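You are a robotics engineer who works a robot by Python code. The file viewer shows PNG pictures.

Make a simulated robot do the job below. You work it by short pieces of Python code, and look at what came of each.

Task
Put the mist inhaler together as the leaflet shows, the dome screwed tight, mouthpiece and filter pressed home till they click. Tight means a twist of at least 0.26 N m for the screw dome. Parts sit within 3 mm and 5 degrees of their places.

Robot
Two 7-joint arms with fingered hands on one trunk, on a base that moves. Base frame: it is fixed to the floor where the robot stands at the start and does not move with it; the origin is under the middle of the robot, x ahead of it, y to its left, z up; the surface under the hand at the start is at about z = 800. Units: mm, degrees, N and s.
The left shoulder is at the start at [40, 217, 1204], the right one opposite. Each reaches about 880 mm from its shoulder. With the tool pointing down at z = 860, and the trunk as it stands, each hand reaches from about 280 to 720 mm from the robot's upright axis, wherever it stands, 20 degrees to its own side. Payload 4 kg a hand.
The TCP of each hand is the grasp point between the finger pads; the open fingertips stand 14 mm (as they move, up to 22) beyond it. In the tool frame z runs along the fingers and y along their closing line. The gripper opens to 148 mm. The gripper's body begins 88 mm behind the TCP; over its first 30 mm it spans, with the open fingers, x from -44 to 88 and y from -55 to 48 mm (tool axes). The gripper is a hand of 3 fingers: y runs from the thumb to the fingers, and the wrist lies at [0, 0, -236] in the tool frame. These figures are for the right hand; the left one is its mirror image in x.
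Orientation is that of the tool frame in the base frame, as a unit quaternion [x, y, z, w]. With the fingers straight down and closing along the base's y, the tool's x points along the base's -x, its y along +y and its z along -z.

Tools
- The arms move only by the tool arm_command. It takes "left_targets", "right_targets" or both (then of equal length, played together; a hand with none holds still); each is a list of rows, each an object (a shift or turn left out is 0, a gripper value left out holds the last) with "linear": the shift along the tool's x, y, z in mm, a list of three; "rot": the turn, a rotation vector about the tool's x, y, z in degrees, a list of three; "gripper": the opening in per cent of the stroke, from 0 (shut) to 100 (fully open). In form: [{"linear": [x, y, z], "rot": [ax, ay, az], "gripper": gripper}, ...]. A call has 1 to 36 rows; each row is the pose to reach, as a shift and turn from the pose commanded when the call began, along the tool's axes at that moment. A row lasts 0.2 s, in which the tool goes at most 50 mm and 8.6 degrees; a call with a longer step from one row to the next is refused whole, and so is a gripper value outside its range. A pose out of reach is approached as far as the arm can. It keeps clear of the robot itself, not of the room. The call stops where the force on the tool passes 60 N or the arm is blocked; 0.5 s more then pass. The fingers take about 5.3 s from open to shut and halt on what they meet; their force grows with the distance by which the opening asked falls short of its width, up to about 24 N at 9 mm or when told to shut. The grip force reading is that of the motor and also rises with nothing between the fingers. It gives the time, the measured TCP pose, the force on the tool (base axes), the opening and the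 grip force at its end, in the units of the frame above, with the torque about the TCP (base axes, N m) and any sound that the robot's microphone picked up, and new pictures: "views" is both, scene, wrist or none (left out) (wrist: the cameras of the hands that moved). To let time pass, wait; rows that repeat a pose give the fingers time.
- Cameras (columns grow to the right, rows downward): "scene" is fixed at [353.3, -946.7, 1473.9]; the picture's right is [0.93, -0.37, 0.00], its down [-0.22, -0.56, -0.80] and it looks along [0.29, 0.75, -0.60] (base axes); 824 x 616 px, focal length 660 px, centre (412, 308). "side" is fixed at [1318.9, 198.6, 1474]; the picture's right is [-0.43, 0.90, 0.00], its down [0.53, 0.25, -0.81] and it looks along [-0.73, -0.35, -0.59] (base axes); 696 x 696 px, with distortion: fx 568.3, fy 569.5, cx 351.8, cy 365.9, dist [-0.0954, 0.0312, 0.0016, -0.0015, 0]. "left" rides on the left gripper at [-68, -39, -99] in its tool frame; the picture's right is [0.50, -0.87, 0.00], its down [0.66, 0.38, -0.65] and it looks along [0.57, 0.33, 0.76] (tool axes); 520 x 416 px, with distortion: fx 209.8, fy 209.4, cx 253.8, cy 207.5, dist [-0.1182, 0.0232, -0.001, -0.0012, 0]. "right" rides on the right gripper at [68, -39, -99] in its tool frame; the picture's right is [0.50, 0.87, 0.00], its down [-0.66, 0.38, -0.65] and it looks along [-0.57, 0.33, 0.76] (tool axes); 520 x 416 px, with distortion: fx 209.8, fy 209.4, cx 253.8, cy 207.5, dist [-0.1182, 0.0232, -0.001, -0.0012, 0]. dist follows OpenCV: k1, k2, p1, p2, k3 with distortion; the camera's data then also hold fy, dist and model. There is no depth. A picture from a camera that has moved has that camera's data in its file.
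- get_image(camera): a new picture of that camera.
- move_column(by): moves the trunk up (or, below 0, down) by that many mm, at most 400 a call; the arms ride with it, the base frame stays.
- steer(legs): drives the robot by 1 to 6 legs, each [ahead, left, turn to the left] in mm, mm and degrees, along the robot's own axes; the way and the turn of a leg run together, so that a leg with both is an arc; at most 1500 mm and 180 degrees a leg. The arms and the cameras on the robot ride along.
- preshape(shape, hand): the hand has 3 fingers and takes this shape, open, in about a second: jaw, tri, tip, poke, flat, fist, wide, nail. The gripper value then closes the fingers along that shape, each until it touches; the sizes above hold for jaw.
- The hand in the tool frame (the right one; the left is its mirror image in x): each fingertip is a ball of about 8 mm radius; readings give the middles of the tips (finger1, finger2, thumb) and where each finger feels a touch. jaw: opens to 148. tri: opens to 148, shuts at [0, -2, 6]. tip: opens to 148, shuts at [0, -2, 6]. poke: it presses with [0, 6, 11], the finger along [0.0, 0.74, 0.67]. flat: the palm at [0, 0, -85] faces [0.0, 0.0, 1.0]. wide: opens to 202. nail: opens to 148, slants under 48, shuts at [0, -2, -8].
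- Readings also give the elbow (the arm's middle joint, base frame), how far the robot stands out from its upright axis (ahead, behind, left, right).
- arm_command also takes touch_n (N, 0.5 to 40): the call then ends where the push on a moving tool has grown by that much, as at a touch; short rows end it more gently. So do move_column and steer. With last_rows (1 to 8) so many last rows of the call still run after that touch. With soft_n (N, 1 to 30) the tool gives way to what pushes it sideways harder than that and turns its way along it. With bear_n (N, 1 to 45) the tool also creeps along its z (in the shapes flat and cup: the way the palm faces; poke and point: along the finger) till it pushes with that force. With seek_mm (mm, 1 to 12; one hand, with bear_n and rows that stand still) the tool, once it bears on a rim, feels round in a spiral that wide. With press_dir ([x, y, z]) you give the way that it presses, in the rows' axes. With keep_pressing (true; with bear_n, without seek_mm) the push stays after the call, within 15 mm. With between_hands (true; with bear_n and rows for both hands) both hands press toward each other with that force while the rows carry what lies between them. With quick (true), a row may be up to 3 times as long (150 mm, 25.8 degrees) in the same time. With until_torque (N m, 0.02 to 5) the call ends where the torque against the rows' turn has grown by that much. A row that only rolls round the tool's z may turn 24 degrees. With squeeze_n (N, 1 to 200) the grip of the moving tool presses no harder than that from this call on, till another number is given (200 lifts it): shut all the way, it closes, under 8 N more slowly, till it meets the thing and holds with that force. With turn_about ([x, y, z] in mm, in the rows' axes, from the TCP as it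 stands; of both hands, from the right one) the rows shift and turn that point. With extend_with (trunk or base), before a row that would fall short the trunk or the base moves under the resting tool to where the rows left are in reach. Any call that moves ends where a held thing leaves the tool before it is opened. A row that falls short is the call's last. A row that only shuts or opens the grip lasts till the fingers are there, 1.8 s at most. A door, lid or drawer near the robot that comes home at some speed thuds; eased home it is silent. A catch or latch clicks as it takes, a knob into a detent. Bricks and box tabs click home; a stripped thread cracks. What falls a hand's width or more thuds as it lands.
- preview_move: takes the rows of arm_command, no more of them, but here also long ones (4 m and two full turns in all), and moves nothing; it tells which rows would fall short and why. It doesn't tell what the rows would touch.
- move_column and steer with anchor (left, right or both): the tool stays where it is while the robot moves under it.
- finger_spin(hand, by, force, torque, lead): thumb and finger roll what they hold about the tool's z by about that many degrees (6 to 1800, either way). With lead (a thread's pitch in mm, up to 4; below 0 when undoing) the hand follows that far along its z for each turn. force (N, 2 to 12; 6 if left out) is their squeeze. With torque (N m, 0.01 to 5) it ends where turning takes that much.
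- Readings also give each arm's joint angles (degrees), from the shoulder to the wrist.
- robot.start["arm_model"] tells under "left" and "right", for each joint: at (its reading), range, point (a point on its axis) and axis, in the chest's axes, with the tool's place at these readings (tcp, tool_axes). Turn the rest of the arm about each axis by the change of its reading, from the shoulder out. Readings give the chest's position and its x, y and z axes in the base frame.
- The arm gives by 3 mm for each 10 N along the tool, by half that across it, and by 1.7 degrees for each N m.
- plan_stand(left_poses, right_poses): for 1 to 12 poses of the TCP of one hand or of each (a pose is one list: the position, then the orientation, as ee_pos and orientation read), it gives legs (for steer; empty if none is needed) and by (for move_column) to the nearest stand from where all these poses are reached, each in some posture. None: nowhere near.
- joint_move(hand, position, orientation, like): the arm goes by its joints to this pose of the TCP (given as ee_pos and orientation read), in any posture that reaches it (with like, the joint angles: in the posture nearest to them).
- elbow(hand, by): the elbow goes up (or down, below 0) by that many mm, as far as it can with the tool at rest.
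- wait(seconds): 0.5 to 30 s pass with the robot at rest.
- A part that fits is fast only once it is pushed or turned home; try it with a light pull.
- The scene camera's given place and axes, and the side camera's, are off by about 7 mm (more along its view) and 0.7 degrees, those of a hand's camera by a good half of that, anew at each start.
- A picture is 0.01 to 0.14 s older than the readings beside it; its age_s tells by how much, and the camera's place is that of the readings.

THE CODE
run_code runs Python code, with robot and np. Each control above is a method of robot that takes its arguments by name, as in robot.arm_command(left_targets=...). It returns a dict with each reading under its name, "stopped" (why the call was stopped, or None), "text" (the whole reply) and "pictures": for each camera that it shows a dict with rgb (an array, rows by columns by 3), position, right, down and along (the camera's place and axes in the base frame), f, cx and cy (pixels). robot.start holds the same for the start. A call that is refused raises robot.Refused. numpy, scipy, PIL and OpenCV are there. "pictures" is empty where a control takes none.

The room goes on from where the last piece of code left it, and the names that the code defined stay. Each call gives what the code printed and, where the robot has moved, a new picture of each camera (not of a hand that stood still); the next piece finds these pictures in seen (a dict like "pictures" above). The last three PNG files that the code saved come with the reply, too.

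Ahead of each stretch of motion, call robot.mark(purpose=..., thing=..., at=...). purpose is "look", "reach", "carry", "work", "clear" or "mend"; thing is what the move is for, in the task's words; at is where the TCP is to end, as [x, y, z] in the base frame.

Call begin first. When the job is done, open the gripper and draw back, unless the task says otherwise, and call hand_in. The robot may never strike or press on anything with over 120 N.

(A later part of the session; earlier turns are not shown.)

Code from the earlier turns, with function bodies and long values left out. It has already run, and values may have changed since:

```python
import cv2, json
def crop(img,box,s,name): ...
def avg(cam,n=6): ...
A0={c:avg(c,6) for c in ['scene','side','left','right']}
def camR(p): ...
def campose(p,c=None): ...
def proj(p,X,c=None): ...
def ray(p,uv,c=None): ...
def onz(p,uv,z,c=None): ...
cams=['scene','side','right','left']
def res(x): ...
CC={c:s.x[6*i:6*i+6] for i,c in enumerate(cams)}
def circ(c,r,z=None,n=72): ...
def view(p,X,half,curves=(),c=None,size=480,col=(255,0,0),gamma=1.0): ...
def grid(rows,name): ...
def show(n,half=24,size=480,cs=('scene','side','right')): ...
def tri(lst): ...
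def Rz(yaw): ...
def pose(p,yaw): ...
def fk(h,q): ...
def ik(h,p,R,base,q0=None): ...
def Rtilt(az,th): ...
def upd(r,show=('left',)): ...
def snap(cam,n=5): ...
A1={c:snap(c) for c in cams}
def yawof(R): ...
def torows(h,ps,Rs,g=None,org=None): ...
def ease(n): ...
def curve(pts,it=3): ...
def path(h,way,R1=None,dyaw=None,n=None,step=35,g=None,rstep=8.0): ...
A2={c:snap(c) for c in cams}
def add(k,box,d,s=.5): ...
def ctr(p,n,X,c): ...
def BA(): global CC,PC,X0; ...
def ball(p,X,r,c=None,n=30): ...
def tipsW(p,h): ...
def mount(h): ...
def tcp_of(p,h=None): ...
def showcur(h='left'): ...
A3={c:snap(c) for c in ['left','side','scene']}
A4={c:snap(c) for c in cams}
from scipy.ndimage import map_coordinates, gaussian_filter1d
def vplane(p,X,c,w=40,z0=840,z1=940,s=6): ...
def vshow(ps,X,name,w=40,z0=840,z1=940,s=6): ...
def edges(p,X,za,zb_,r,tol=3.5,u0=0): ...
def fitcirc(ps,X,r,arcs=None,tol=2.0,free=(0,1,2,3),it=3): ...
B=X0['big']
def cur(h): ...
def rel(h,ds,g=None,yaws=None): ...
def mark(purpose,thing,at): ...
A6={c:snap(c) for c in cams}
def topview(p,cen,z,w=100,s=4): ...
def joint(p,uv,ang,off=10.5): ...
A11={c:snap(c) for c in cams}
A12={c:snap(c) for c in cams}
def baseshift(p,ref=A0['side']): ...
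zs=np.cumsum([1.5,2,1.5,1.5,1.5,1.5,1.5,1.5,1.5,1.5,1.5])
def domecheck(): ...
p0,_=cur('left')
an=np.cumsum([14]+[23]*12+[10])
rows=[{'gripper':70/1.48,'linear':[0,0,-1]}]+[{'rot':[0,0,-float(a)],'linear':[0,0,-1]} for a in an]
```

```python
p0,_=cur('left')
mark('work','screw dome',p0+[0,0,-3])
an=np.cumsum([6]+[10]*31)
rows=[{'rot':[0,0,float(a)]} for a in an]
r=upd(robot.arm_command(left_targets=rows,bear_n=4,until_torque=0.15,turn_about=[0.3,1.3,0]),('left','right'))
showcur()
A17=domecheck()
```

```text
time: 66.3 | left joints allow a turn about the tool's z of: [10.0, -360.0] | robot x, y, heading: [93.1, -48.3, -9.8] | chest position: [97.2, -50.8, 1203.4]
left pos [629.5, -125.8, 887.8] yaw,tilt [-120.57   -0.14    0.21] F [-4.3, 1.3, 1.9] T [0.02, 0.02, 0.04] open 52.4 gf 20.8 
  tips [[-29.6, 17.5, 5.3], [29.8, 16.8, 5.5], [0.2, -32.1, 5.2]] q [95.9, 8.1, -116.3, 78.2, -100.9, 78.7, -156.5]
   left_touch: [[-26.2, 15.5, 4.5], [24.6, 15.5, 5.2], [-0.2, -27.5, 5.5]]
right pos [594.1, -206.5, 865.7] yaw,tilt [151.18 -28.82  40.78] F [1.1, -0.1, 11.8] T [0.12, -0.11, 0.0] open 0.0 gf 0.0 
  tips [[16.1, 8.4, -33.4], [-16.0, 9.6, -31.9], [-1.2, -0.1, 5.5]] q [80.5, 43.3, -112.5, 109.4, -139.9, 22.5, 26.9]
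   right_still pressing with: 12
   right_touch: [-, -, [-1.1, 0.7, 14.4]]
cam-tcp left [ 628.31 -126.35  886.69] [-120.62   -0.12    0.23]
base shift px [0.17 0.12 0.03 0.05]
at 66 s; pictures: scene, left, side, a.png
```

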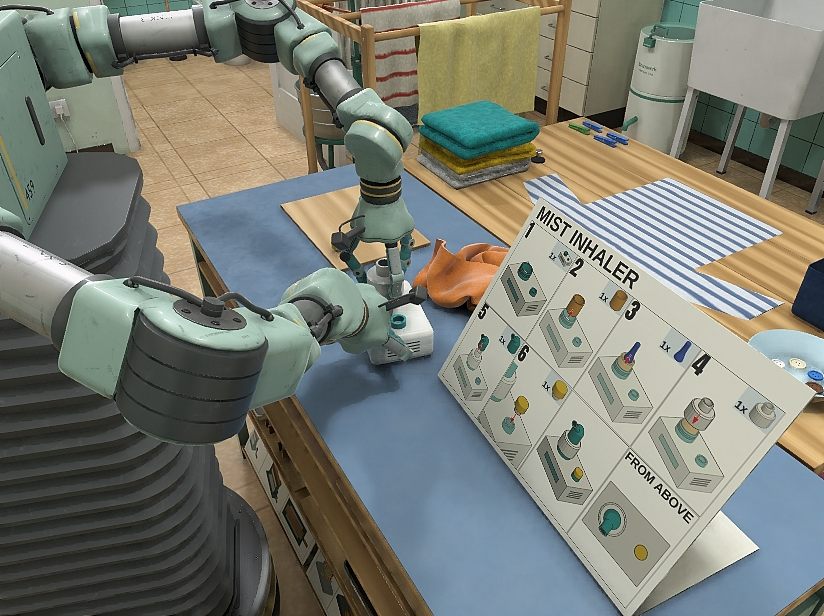

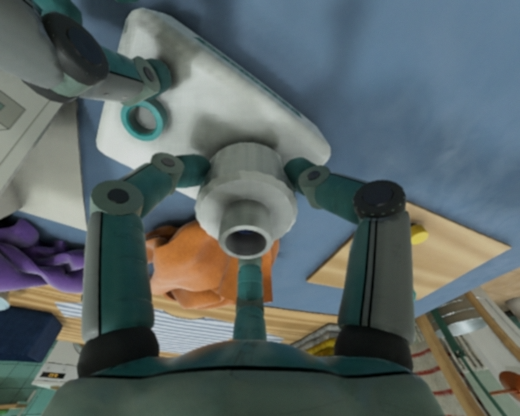

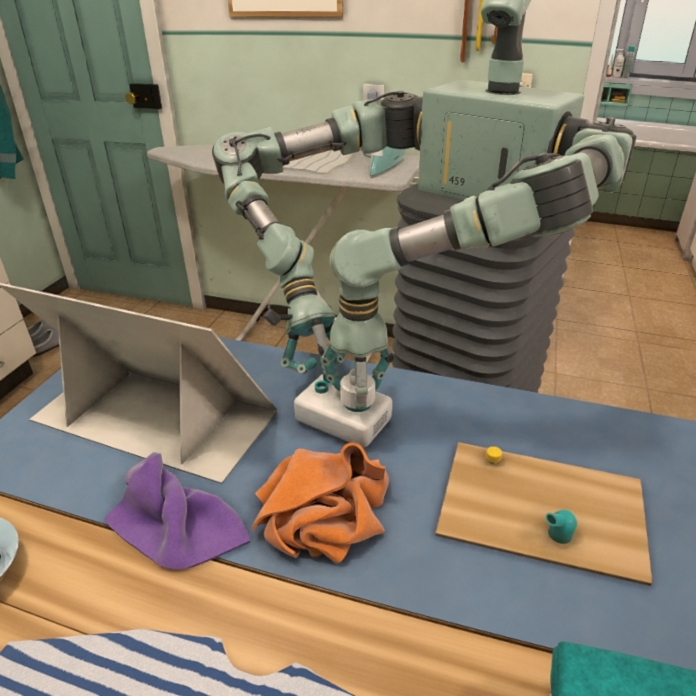

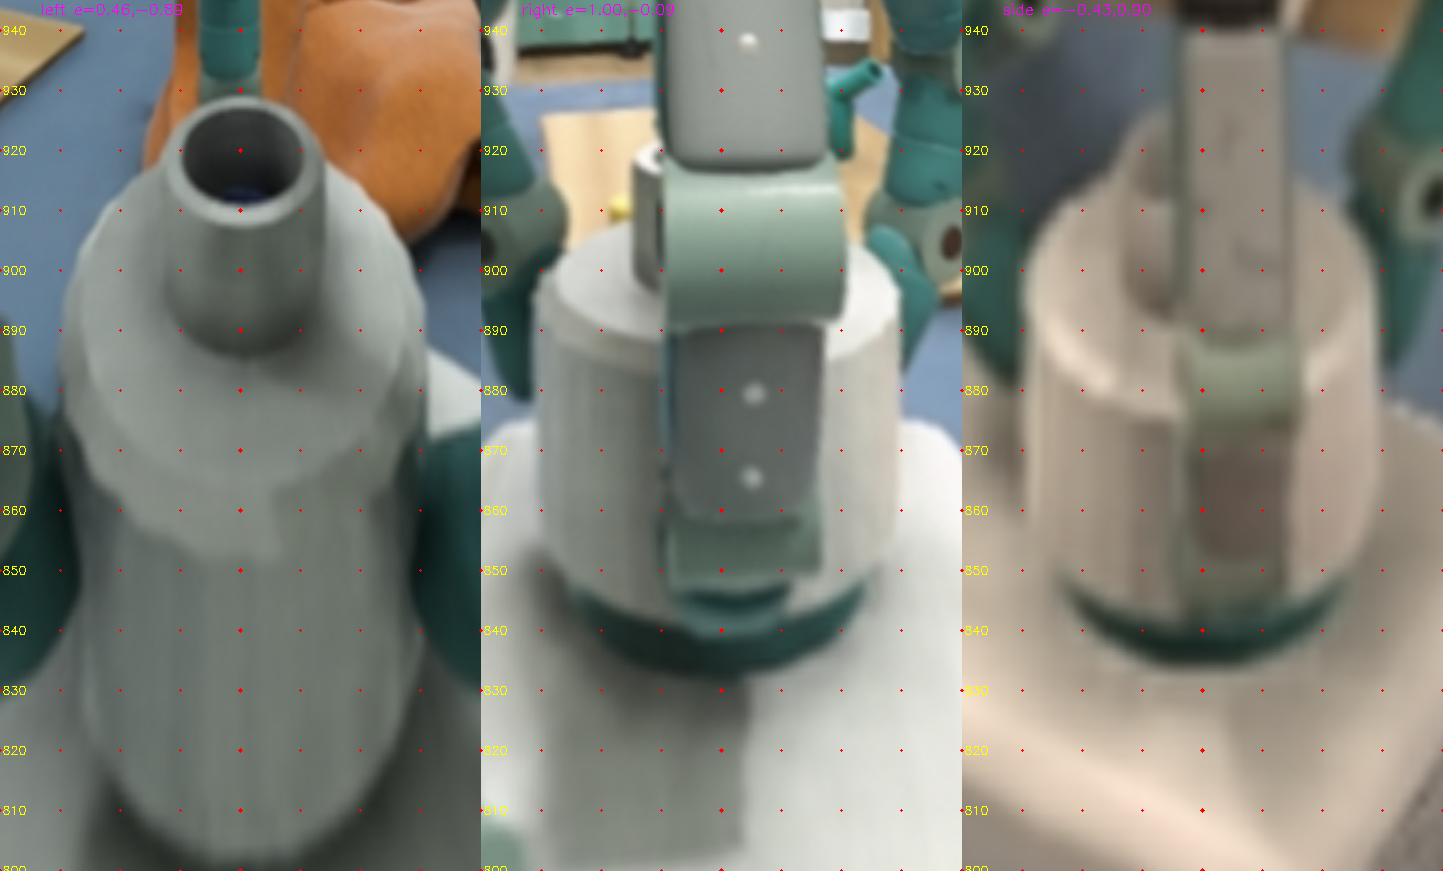

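```python
p0,R0=cur('left')
mark('work','screw dome',p0)
an=np.cumsum([13]+[23]*9+[10])
lin=[float(v) for v in R0.inv().apply([-.4,0,.6])]
rows=[{'gripper':70/1.48,'linear':lin}]+[{'rot':[0,0,-float(a)],'linear':lin} for a in an]
rows.append(dict(rows[-1],gripper=0))
r=upd(robot.arm_command(left_targets=rows,turn_about=[0.3,1.3,0],squeeze_n=22))
if r['stopped'] is None:
    an=np.cumsum([6]+[8]*27)
    r=upd(robot.arm_command(left_targets=[{'rot':[0,0,float(a)]} for a in an],bear_n=4,until_torque=0.15,turn_about=[0.3,1.3,0]),('left','right'))
showcur()
A18=domecheck()
```

```text
time: 71.9 | left joints allow a turn about the tool's z of: [240.0, -130.0] | robot x, y, heading: [93.1, -48.3, -9.8] | chest position: [97.8, -52.4, 1206.2]
left pos [631.3, -126.2, 886.3] yaw,tilt [109.12  -0.2    0.28] F [-0.2, -0.9, 0.2] T [0.0, 0.04, -0.02] open 50.6 gf 21.9 
  tips [[-30.5, 17.6, 6.0], [29.5, 17.1, 5.9], [-0.5, -31.4, 4.7]] q [85.9, 10.9, -99.2, 77.4, -120.9, 95.1, 67.5]
   left_touch: [[-26.3, 14.9, 5.6], [24.8, 14.7, 6.2], [0.0, -26.0, 4.6]]
time: 75.8 | left joints allow a turn about the tool's z of: [140.0, -230.0] | robot x, y, heading: [93.1, -48.3, -9.8] | chest position: [97.4, -52.7, 1206.2] | stopped in row 14 (left hand): the torque grew by the amount asked; the commanded pose is now the measured one
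left pos [630.3, -129.6, 883.8] yaw,tilt [8.49 0.24 0.1 ] F [-0.7, -0.4, 0.6] T [0.0, -0.03, 0.1] open 51.1 gf 21.9 
  tips [[-30.4, 17.8, 5.5], [29.5, 17.1, 5.9], [-0.5, -31.4, 4.7]] q [91.4, 9.1, -109.2, 76.8, -108.8, 85.3, -29.7]
   left_touch: [[-25.2, 16.3, 5.4], [25.8, 15.3, 5.5], [-0.2, -25.8, 5.1]]
right pos [593.9, -206.8, 865.7] yaw,tilt [151.24 -28.97  40.91] F [-0.3, -0.4, 11.9] T [0.11, -0.06, 0.01] open 0.0 gf 0.1 
  tips [[16.1, 8.4, -33.4], [-16.0, 9.6, -31.9], [-1.2, -0.1, 5.5]] q [80.3, 43.3, -112.4, 109.4, -140.1, 22.5, 26.9]
   right_still pressing with: 12
   right_touch: [-, -, [-1.5, 1.4, 14.8]]
cam-tcp left [ 630.03 -129.59  883.61] [8.44 0.22 0.11]
base shift px [ 0.18  0.15  0.12 -0.  ]
at 76 s; pictures: scene, left, side, a.png
```

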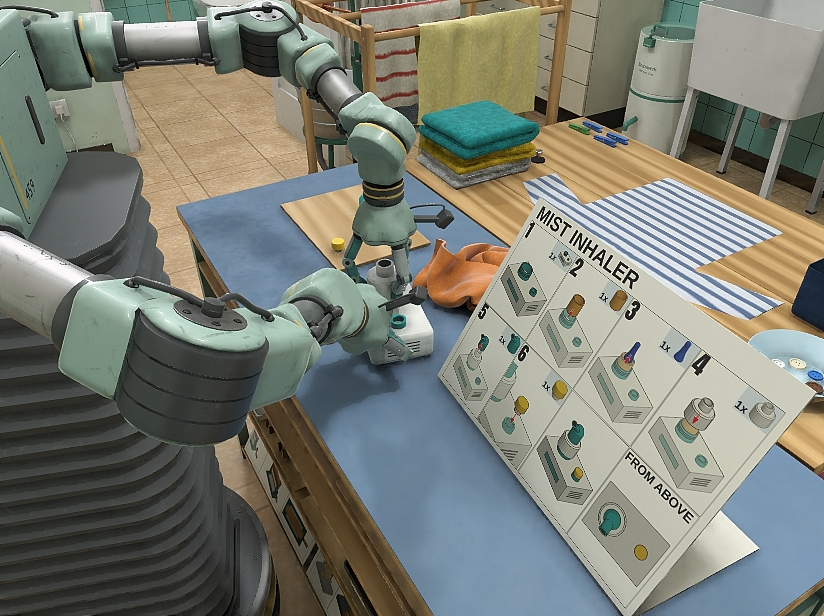

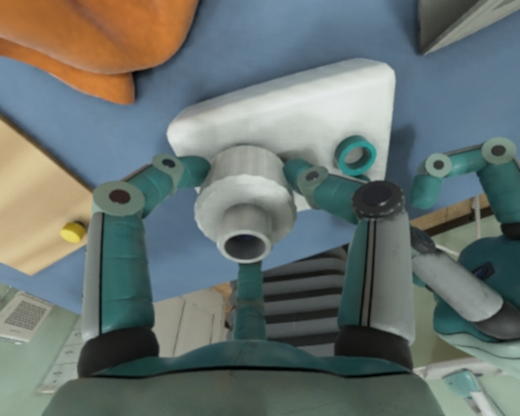

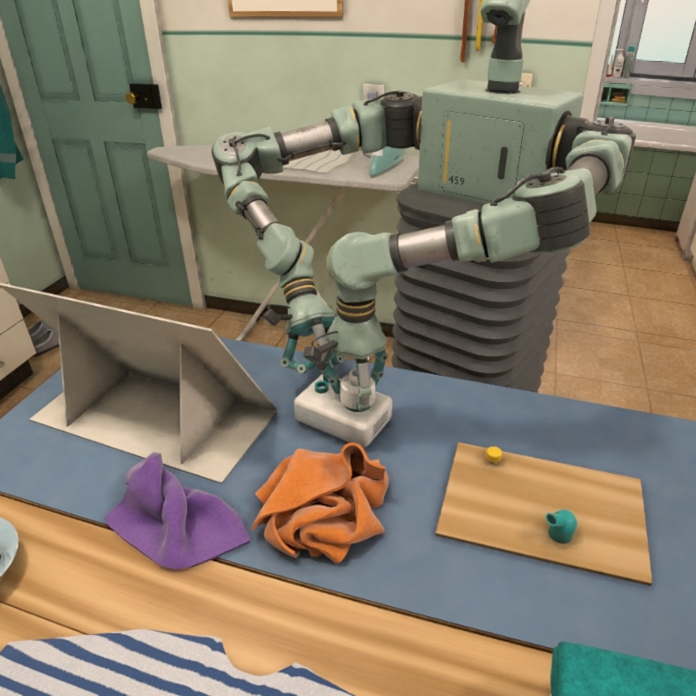

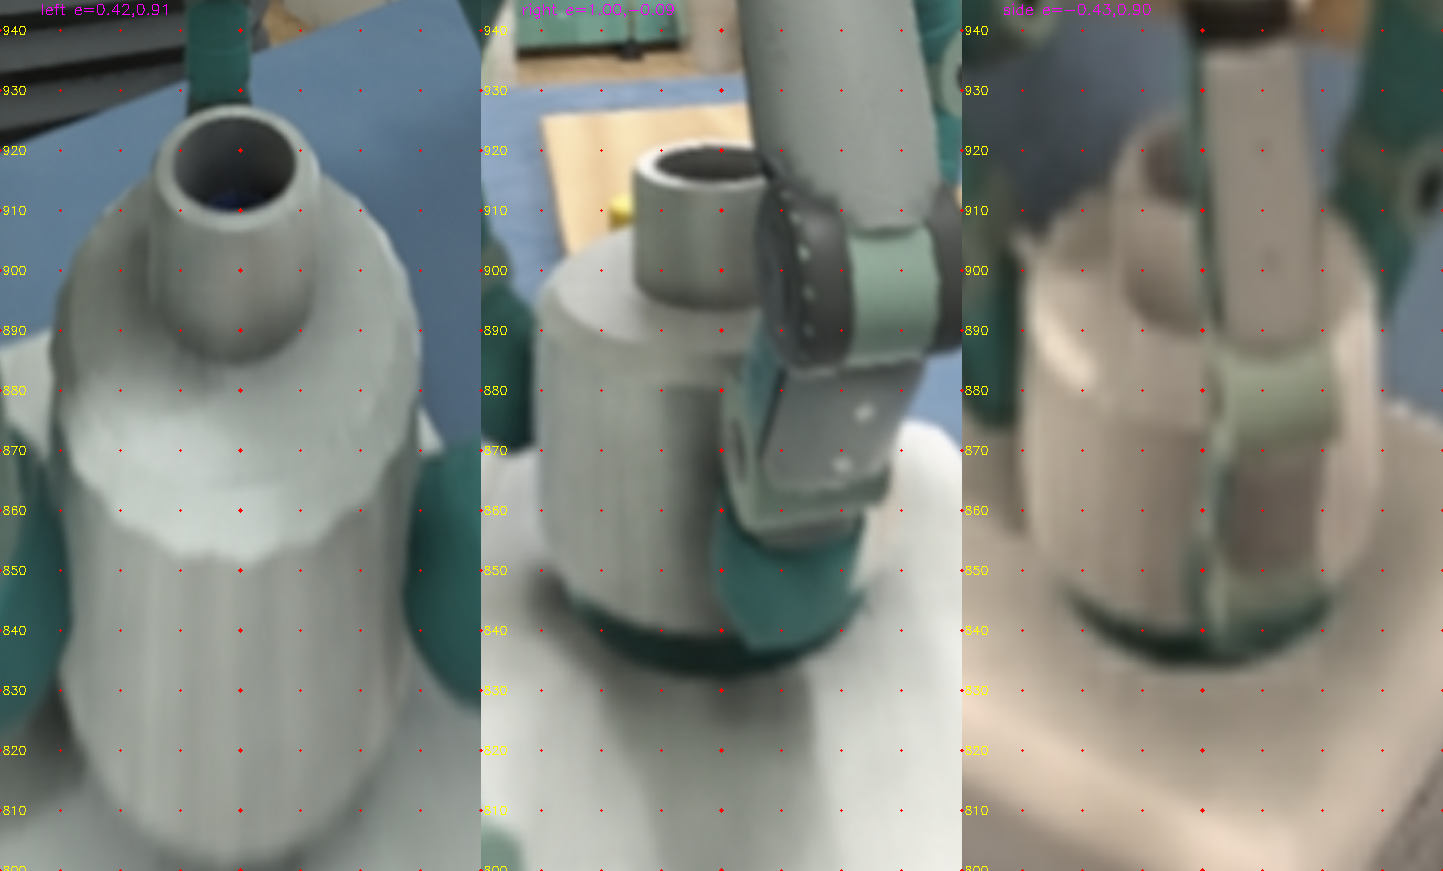

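```python
p0,_=cur('left')
mark('work','screw dome',p0)
step=6; tot=0; hist=[]
for k in range(5):
    rows=[{'rot':[0,0,float(a)]} for a in np.linspace(0,step,int(np.ceil(step/2.5))+1)[1:]]
    r=upd(robot.arm_command(left_targets=rows,turn_about=[0.3,1.3,0]))
    tot+=step; tz=r['left_ft_torque'][2]; hist.append((tot,tz))
    if r['stopped'] or tz>=.34 or 'sound' in r['text']: break
    slope=max((tz-(hist[-2][1] if k else .1))/step,.008)
    step=float(np.clip((.39-tz)/slope,2,10))
print(hist)
A19=domecheck()
```

```text
time: 76.7 | left joints allow a turn about the tool's z of: [130.0, -230.0] | robot x, y, heading: [93.1, -48.3, -9.8] | chest position: [97.6, -52.7, 1206.2]
left pos [630.7, -129.8, 883.7] yaw,tilt [3.09 0.12 0.23] F [0.1, -1.5, -0.3] T [-0.03, 0.0, 0.44] open 51.2 gf 21.6 
  tips [[-28.1, 19.1, 5.3], [31.0, 15.5, 5.9], [-0.5, -31.4, 4.7]] q [91.6, 8.9, -109.7, 76.6, -108.3, 85.1, -35.2]
   left_touch: [[-24.2, 16.8, 5.1], [26.9, 13.5, 5.8], [0.0, -26.2, 5.1]]
[(6, 0.44)]
base shift px [0.2  0.13 0.03 0.05]
at 77 s; pictures: scene, left, side, a.png
```

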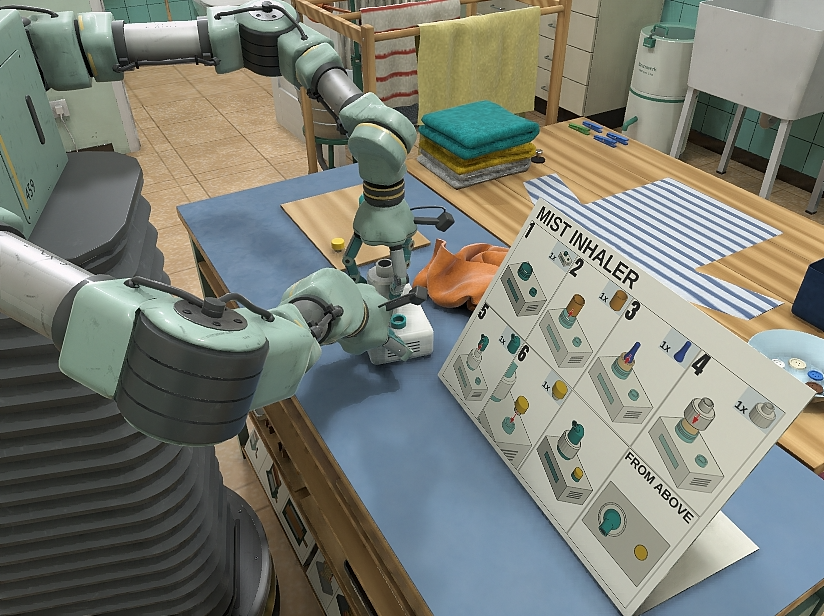

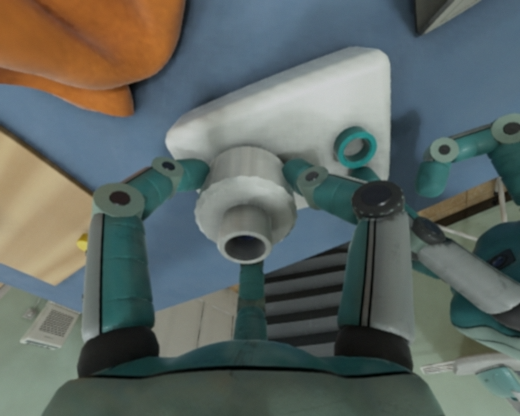

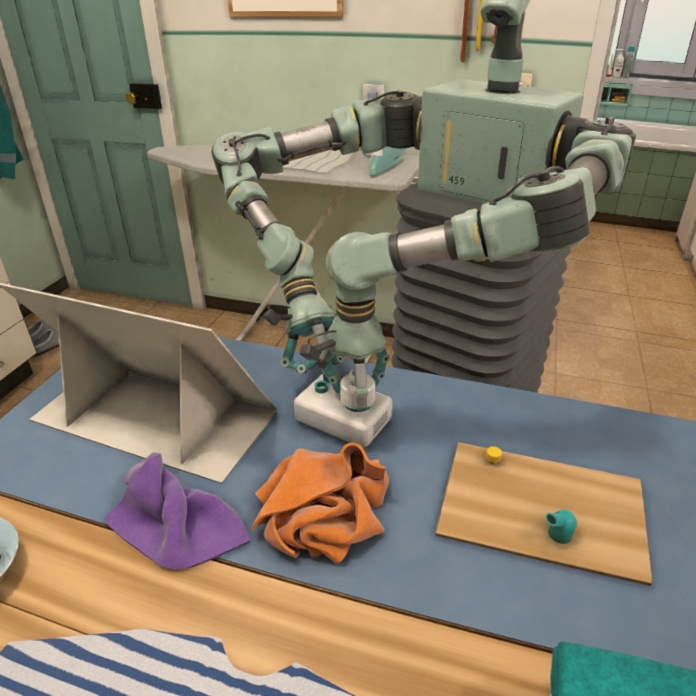

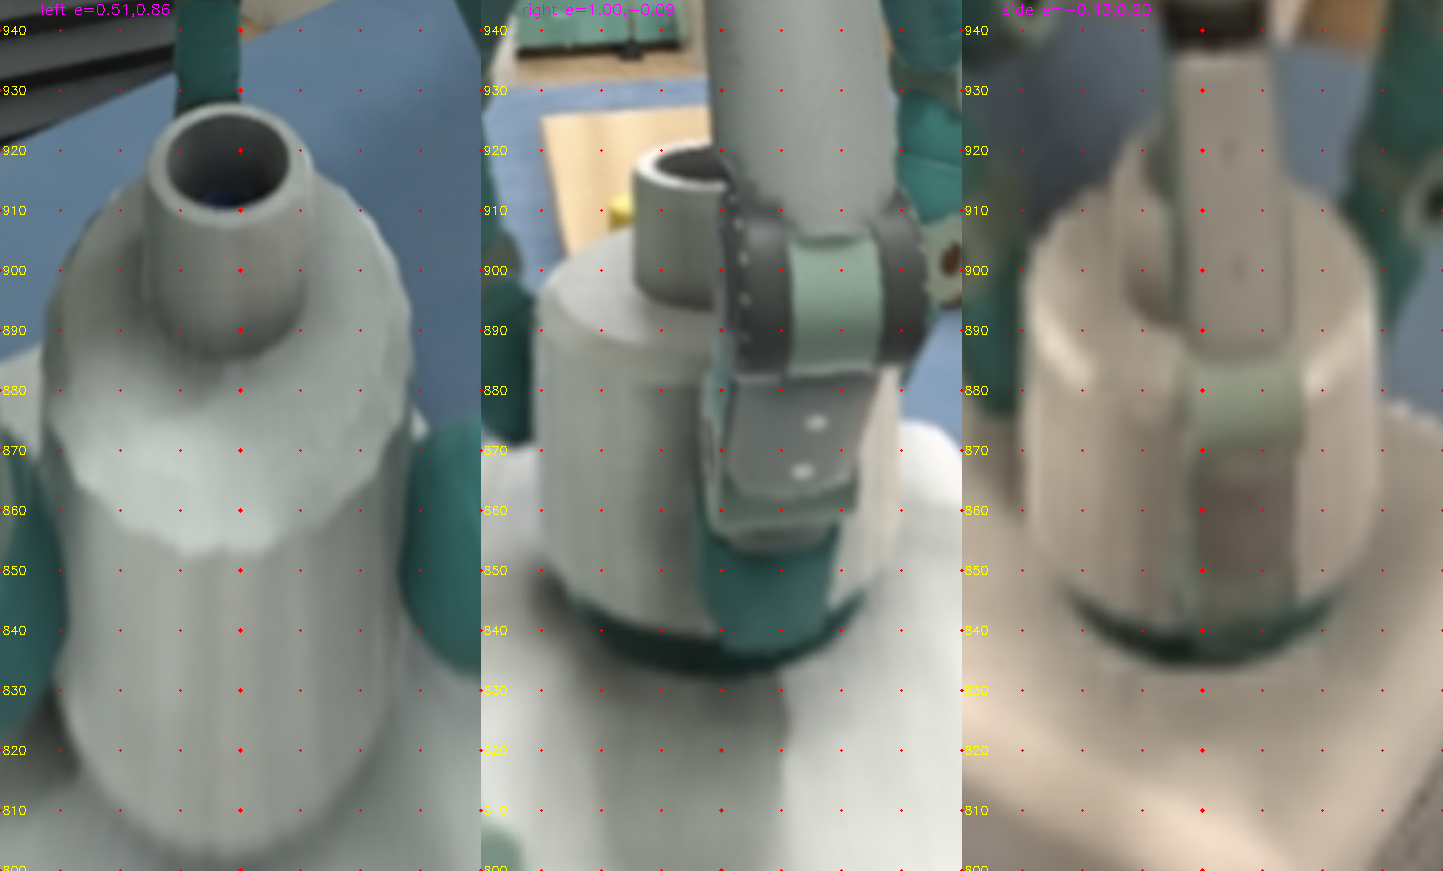

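```python
f,_,_=fitcirc([A0['scene'],A0['side'],A2['left'],A6['left']],[719,243,806.5],17,arcs=[[(-80,80)]]*4); print(f)
MP=f[:3].copy()
def topv(p,cen,z,w=60,s=5):
    return topview(p,cen,z,w,s)
grid([[topv(A2['left'],(730,240),850),topv(A1['left'],(730,240),850)],[topv(A3['left'],(730,240),850),topv(A6['left'],(730,240),850)]],'a.png')
vshow([A0['scene'],A0['side'],A6['left']],MP,'b.png',w=48,z0=780,z1=890,s=5)
def line_dir(p,P0,P1,tol=3):
    c=CC[p['cam']]; P0=np.array(P0,float);P1=np.array(P1,float); d=(P1-P0)/np.linalg.norm(P1-P0); n=np.array([-d[1],d[0],0])
    ss=np.arange(-tol-2,tol+2,.1); out=[]
    for t in np.linspace(0,1,40):
        Q=P0+(P1-P0)*t+ss[:,None]*n; q=proj(p,Q,c)-.5
        V=np.stack([map_coordinates(p['rgb'][...,ch].astype(float),[q[:,1],q[:,0]],order=1) for ch in range(3)],-1)
        G=np.linalg.norm(gaussian_filter1d(V,7,axis=0,order=1),axis=1); out.append(Q[G.argmax()])
    out=np.array(out); k=np.polyfit(out[:,1],out[:,0],1); return np.degrees(np.arctan(k[0])),np.std(out[:,0]-np.polyval(k,out[:,1]))
for p in(A2['right'],A4['right'],A11['right'],A12['right']): print(line_dir(p,(676,-120,853),(667,-220,853)))
```

```text
[719.66 241.89 805.7   16.77]
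(np.float64(5.733719434401114), np.float64(0.10666176020834431))
(np.float64(5.7289324240399475), np.float64(0.09436242751172975))
(np.float64(5.683445535521451), np.float64(0.07187138197163605))
(np.float64(5.627708281420485), np.float64(0.07045104292484339))
at 77 s; pictures: a.png, b.png
```

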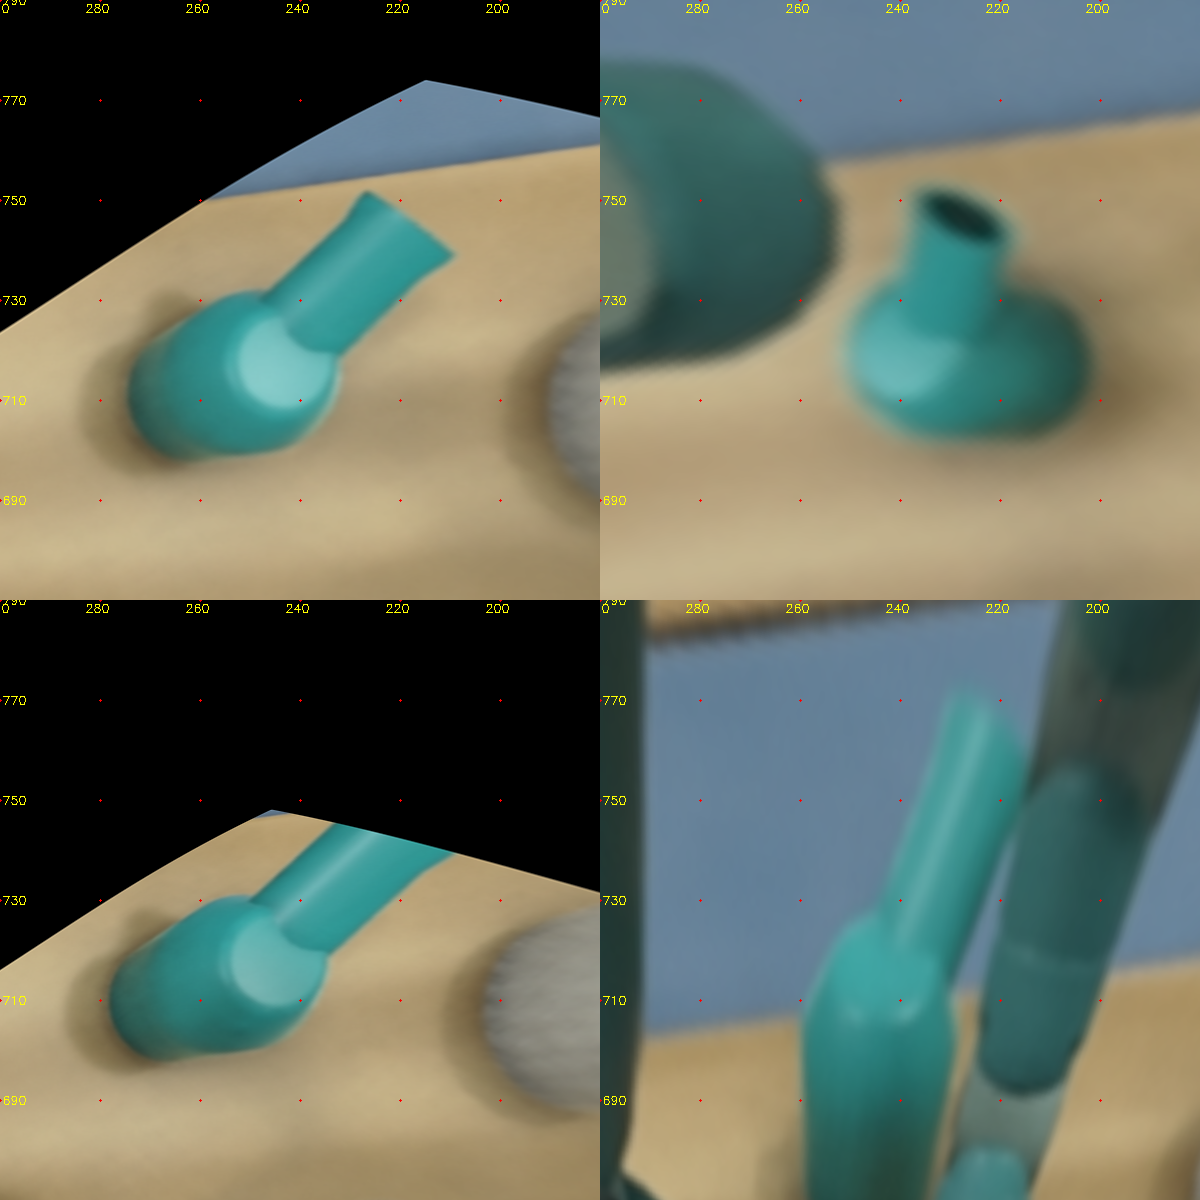

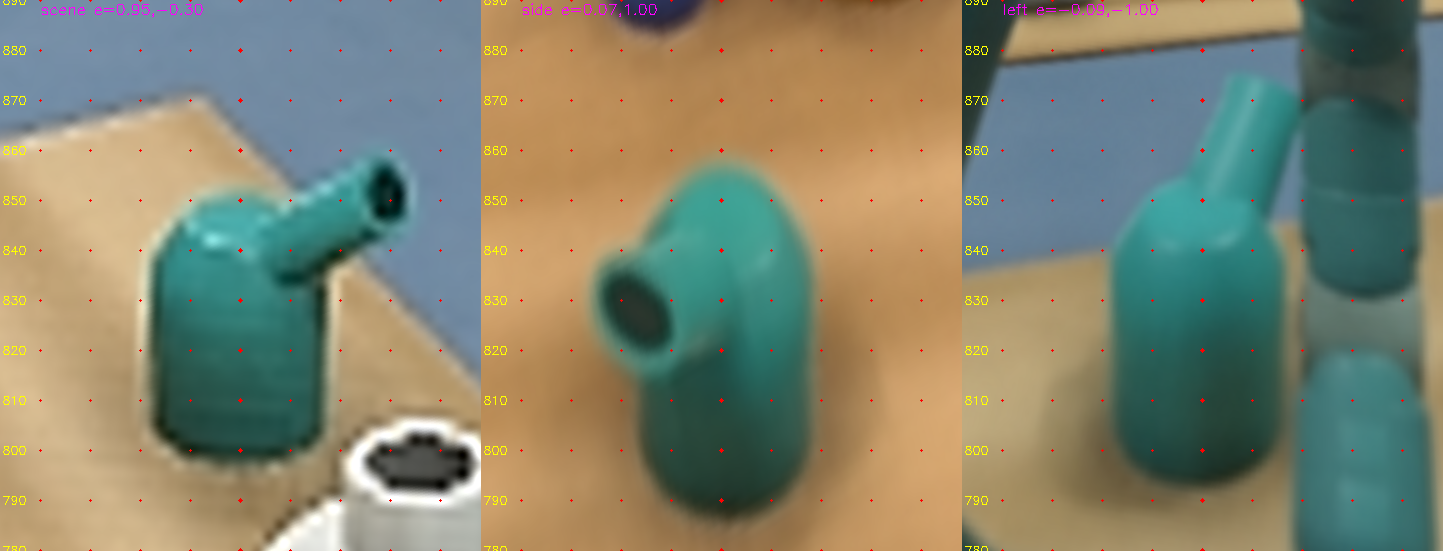

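```python
p0,R0=cur('left')
mark('clear','screw dome',p0)
r=upd(robot.arm_command(left_targets=[{'gripper':72/1.48}]))
p0,R0=cur('left')
tgt=np.array([720.5,241.6,835.])
rows=path('left',[[p0[0],p0[1],975],[tgt[0],tgt[1],950],tgt],dyaw=-6.3-yawof(R0),step=38)
for i,w in enumerate(rows):
    if i>=4: w['gripper']=56/1.48
print(len(rows),robot.preview_move(left_targets=rows)['text'])
mark('reach','mouthpiece',tgt)
r=upd(robot.arm_command(left_targets=rows),('left','right'))
showcur()
A20={c:snap(c) for c in cams}
vshow([A20['left'],A20['scene'],A20['side']],MP,'a.png',w=48,z0=760,z1=880,s=5)
vshow([A20['right'],A20['side'],A20['scene']],B,'b.png',z0=820,z1=940)
crop(A20['left']['rgb'],(150,110,350,270),6,'c.png')
print(baseshift(A20['side']))
```

```text
time: 77.9 | left joints allow a turn about the tool's z of: [130.0, -230.0] | robot x, y, heading: [93.1, -48.3, -9.8] | chest position: [97.6, -52.4, 1206.2]
left pos [630.7, -129.3, 883.7] yaw,tilt [2.52 0.23 0.22] F [0.9, 0.6, -0.1] T [-0.02, -0.01, 0.01] open 72.0 gf 0.1 
  tips [[-38.0, 22.2, 5.8], [38.1, 21.0, 5.2], [-0.1, -44.6, 4.4]] q [91.7, 8.9, -109.8, 76.6, -108.2, 85.0, -35.8]
   left_mean force: [0.16, -0.65, 0.17]
16 every row is in reach
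left fingertips at the last pose, as now bent (base frame): [[762.0, 259.0, 828.0], [686.0, 266.0, 827.0], [717.0, 197.0, 829.0]]
time: 82.3 | left joints allow a turn about the tool's z of: [80.0, -260.0] | robot x, y, heading: [93.1, -48.3, -9.8] | chest position: [98.5, -49.7, 1205.3]
left pos [721.7, 240.2, 833.5] yaw,tilt [-6.31 -0.22 -0.13] F [0.0, -0.4, 0.0] T [0.0, -0.02, 0.02] open 55.8 gf 0.1 
  tips [[-30.1, 18.2, 6.5], [30.9, 17.9, 6.3], [-0.2, -35.9, 5.9]] q [88.2, 45.5, -115.3, 68.2, -102.2, 76.0, -86.6]
right pos [594.3, -206.3, 865.8] yaw,tilt [151.18 -28.82  40.78] F [0.5, -0.5, 11.2] T [0.08, -0.03, -0.03] open 0.0 gf 0.1 
  tips [[16.1, 8.4, -33.4], [-16.0, 9.6, -31.9], [-1.2, -0.1, 5.5]] q [80.5, 43.4, -112.5, 109.3, -139.9, 22.5, 26.9]
   right_still pressing with: 12
   right_touch: [-, -, [-0.7, 3.0, 13.7]]
cam-tcp left [721.43 240.99 834.14] [-6.23 -0.27 -0.1 ]
[[ 0.08  0.1 ]
 [ 0.08 -0.01]]
at 82 s; pictures: scene, left, side, a.png, b.png, c.png
```

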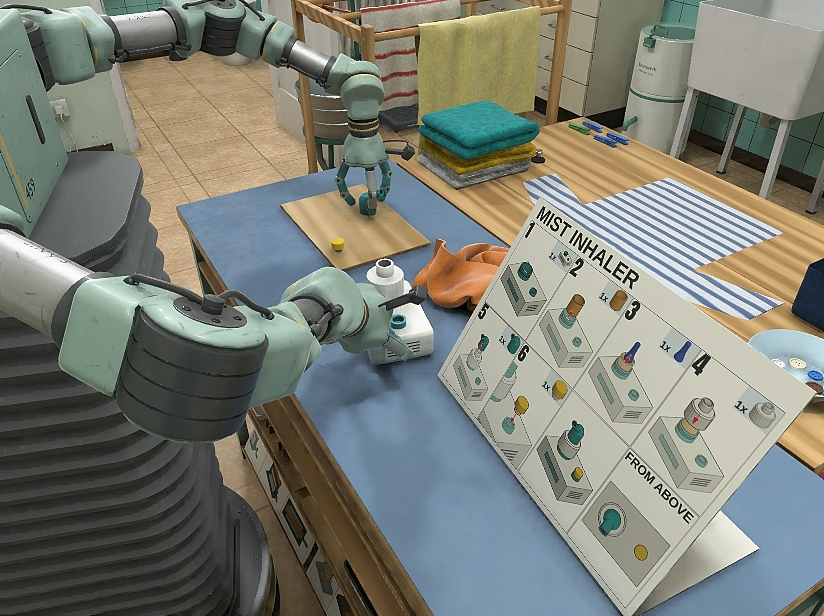

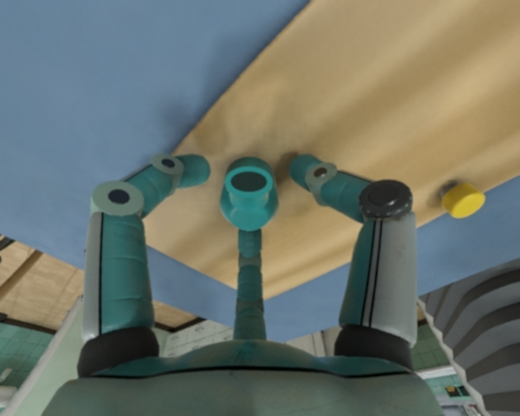

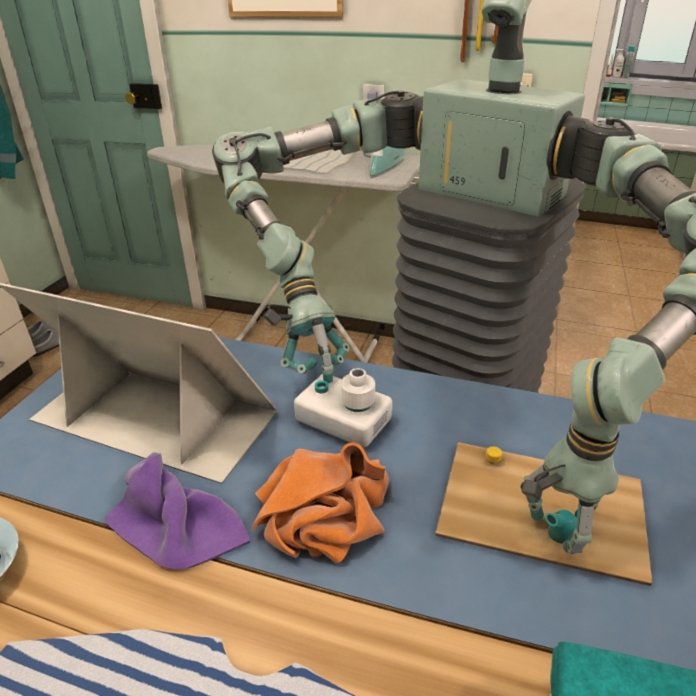

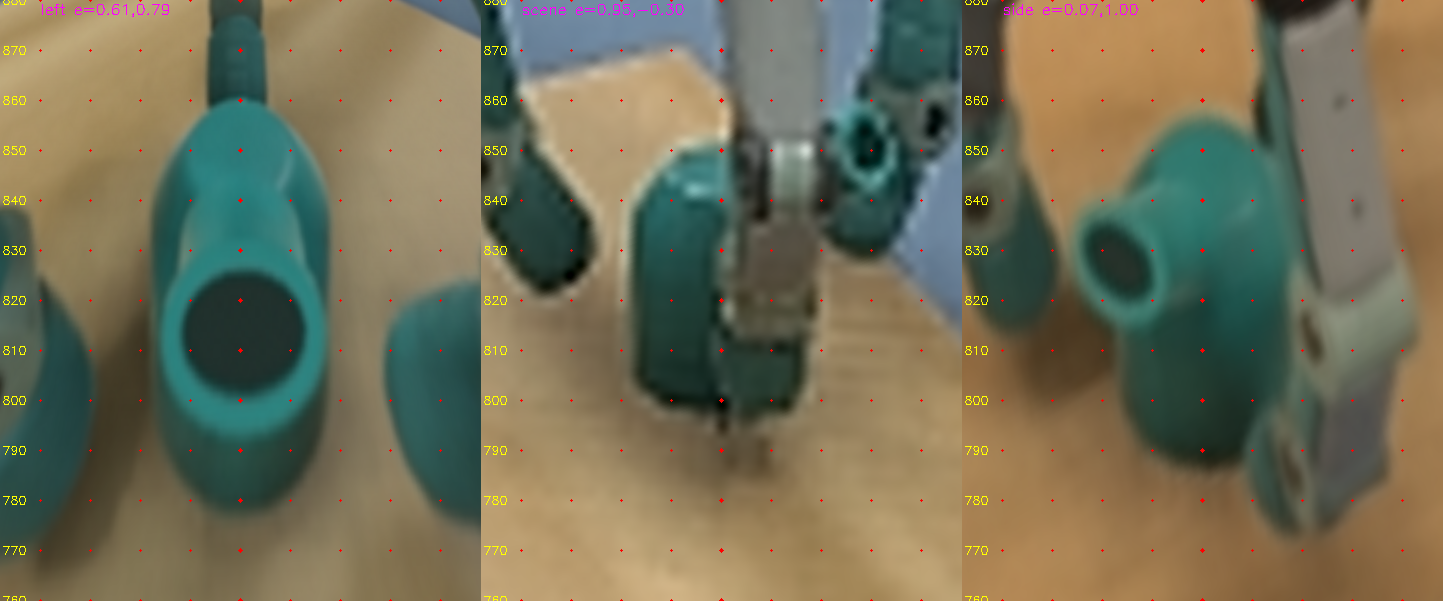

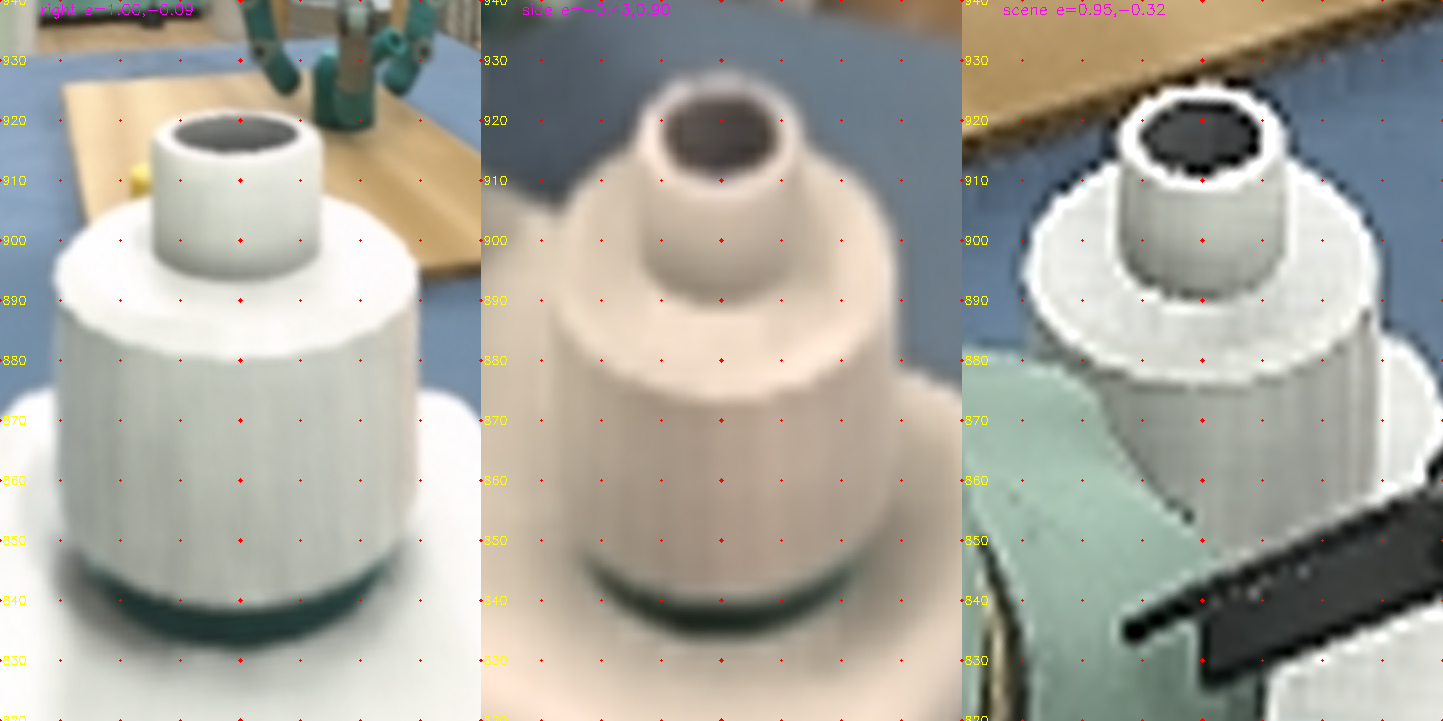

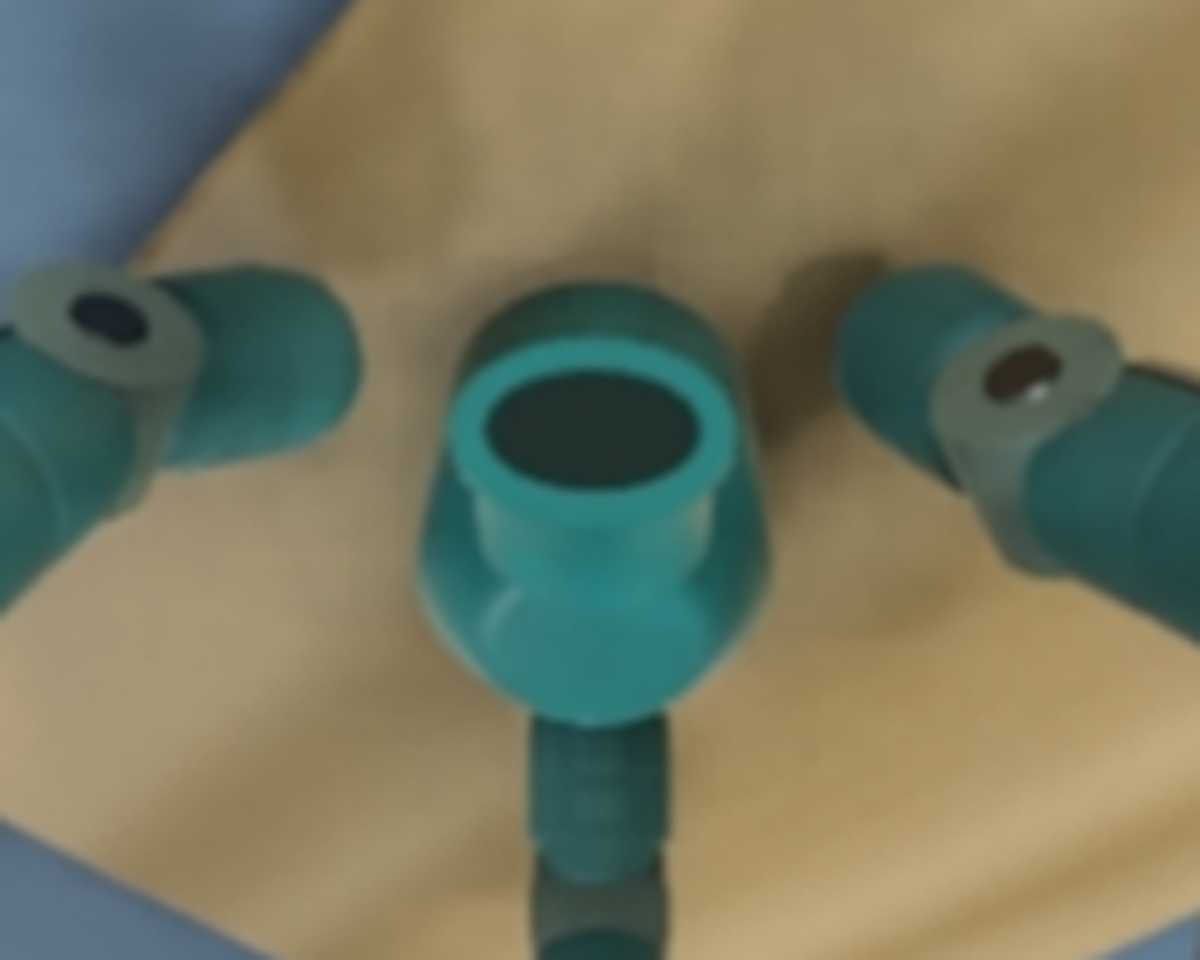

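```python
p0,_=cur('left')
mark('reach','mouthpiece',p0)
r=upd(robot.arm_command(left_targets=[{'gripper':0}],squeeze_n=20))
A21={c:snap(c) for c in ['left','scene','side']}
vshow([A21['left'],A21['scene'],A21['side']],MP,'a.png',w=48,z0=760,z1=880,s=5)
def spoutdir(p,X,zb):
    im,us,zs,e=vplane(p,X,CC['left'],30,zb-25,zb+30,10)
    g=im[...,1]; cz=np.argmin(np.abs(zs-(zb+7.5))); row=g[cz]; th=(row[280:320].mean()+row[130:470].max())/2
    n,lab=cv2.connectedComponents((g<th).astype(np.uint8)); m=lab==lab[cz,300]; u_s=us[np.nonzero(m)[1]].mean()
    u_b,rb,_=edges(p,X,zb+28,zb+34,17.5)
    t=campose(p,CC['left'])[1]; ax=np.array([X[0],X[1],0])+e*u_b; D=np.linalg.norm((t-ax)[:2])
    az=np.degrees(np.arctan2(t[1]-ax[1],t[0]-ax[0]))
    return az+np.degrees((u_s-u_b)*(D-31)/D/31),u_s,u_b,rb,m.sum()/100
print(spoutdir(A20['left'],MP,806),spoutdir(A21['left'],MP,806)); showcur()
```

```text
time: 83.9 | left joints allow a turn about the tool's z of: [80.0, -260.0] | robot x, y, heading: [93.1, -48.3, -9.8] | chest position: [98.2, -49.9, 1205.3]
left pos [721.5, 239.8, 833.6] yaw,tilt [-6.31 -0.22 -0.13] F [-0.2, -0.9, 0.0] T [-0.04, 0.05, -0.02] open 32.6 gf 20.4 
  tips [[-17.2, 10.3, 6.0], [20.9, 11.5, 4.9], [-0.5, -23.3, 5.1]] q [88.2, 45.5, -115.4, 68.1, -102.2, 76.0, -86.6]
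   left_mean force: [0.03, 0.1, 0.15]
   left_touch: [[-13.9, 8.1, 6.1], [17.9, 8.8, 4.4], [-0.1, -18.0, 5.2]]
(np.float64(-37.13384623610394), np.float64(0.6043404186272918), np.float64(0.0), np.float64(17.7), np.float64(493.04)) (np.float64(-35.43272250947189), np.float64(-0.6843064199148379), np.float64(-1.8499999999999996), np.float64(17.65), np.float64(488.48))
cam-tcp left [721.25 240.67 834.29] [-6.25 -0.28 -0.1 ]
at 84 s; pictures: scene, left, side, a.png
```

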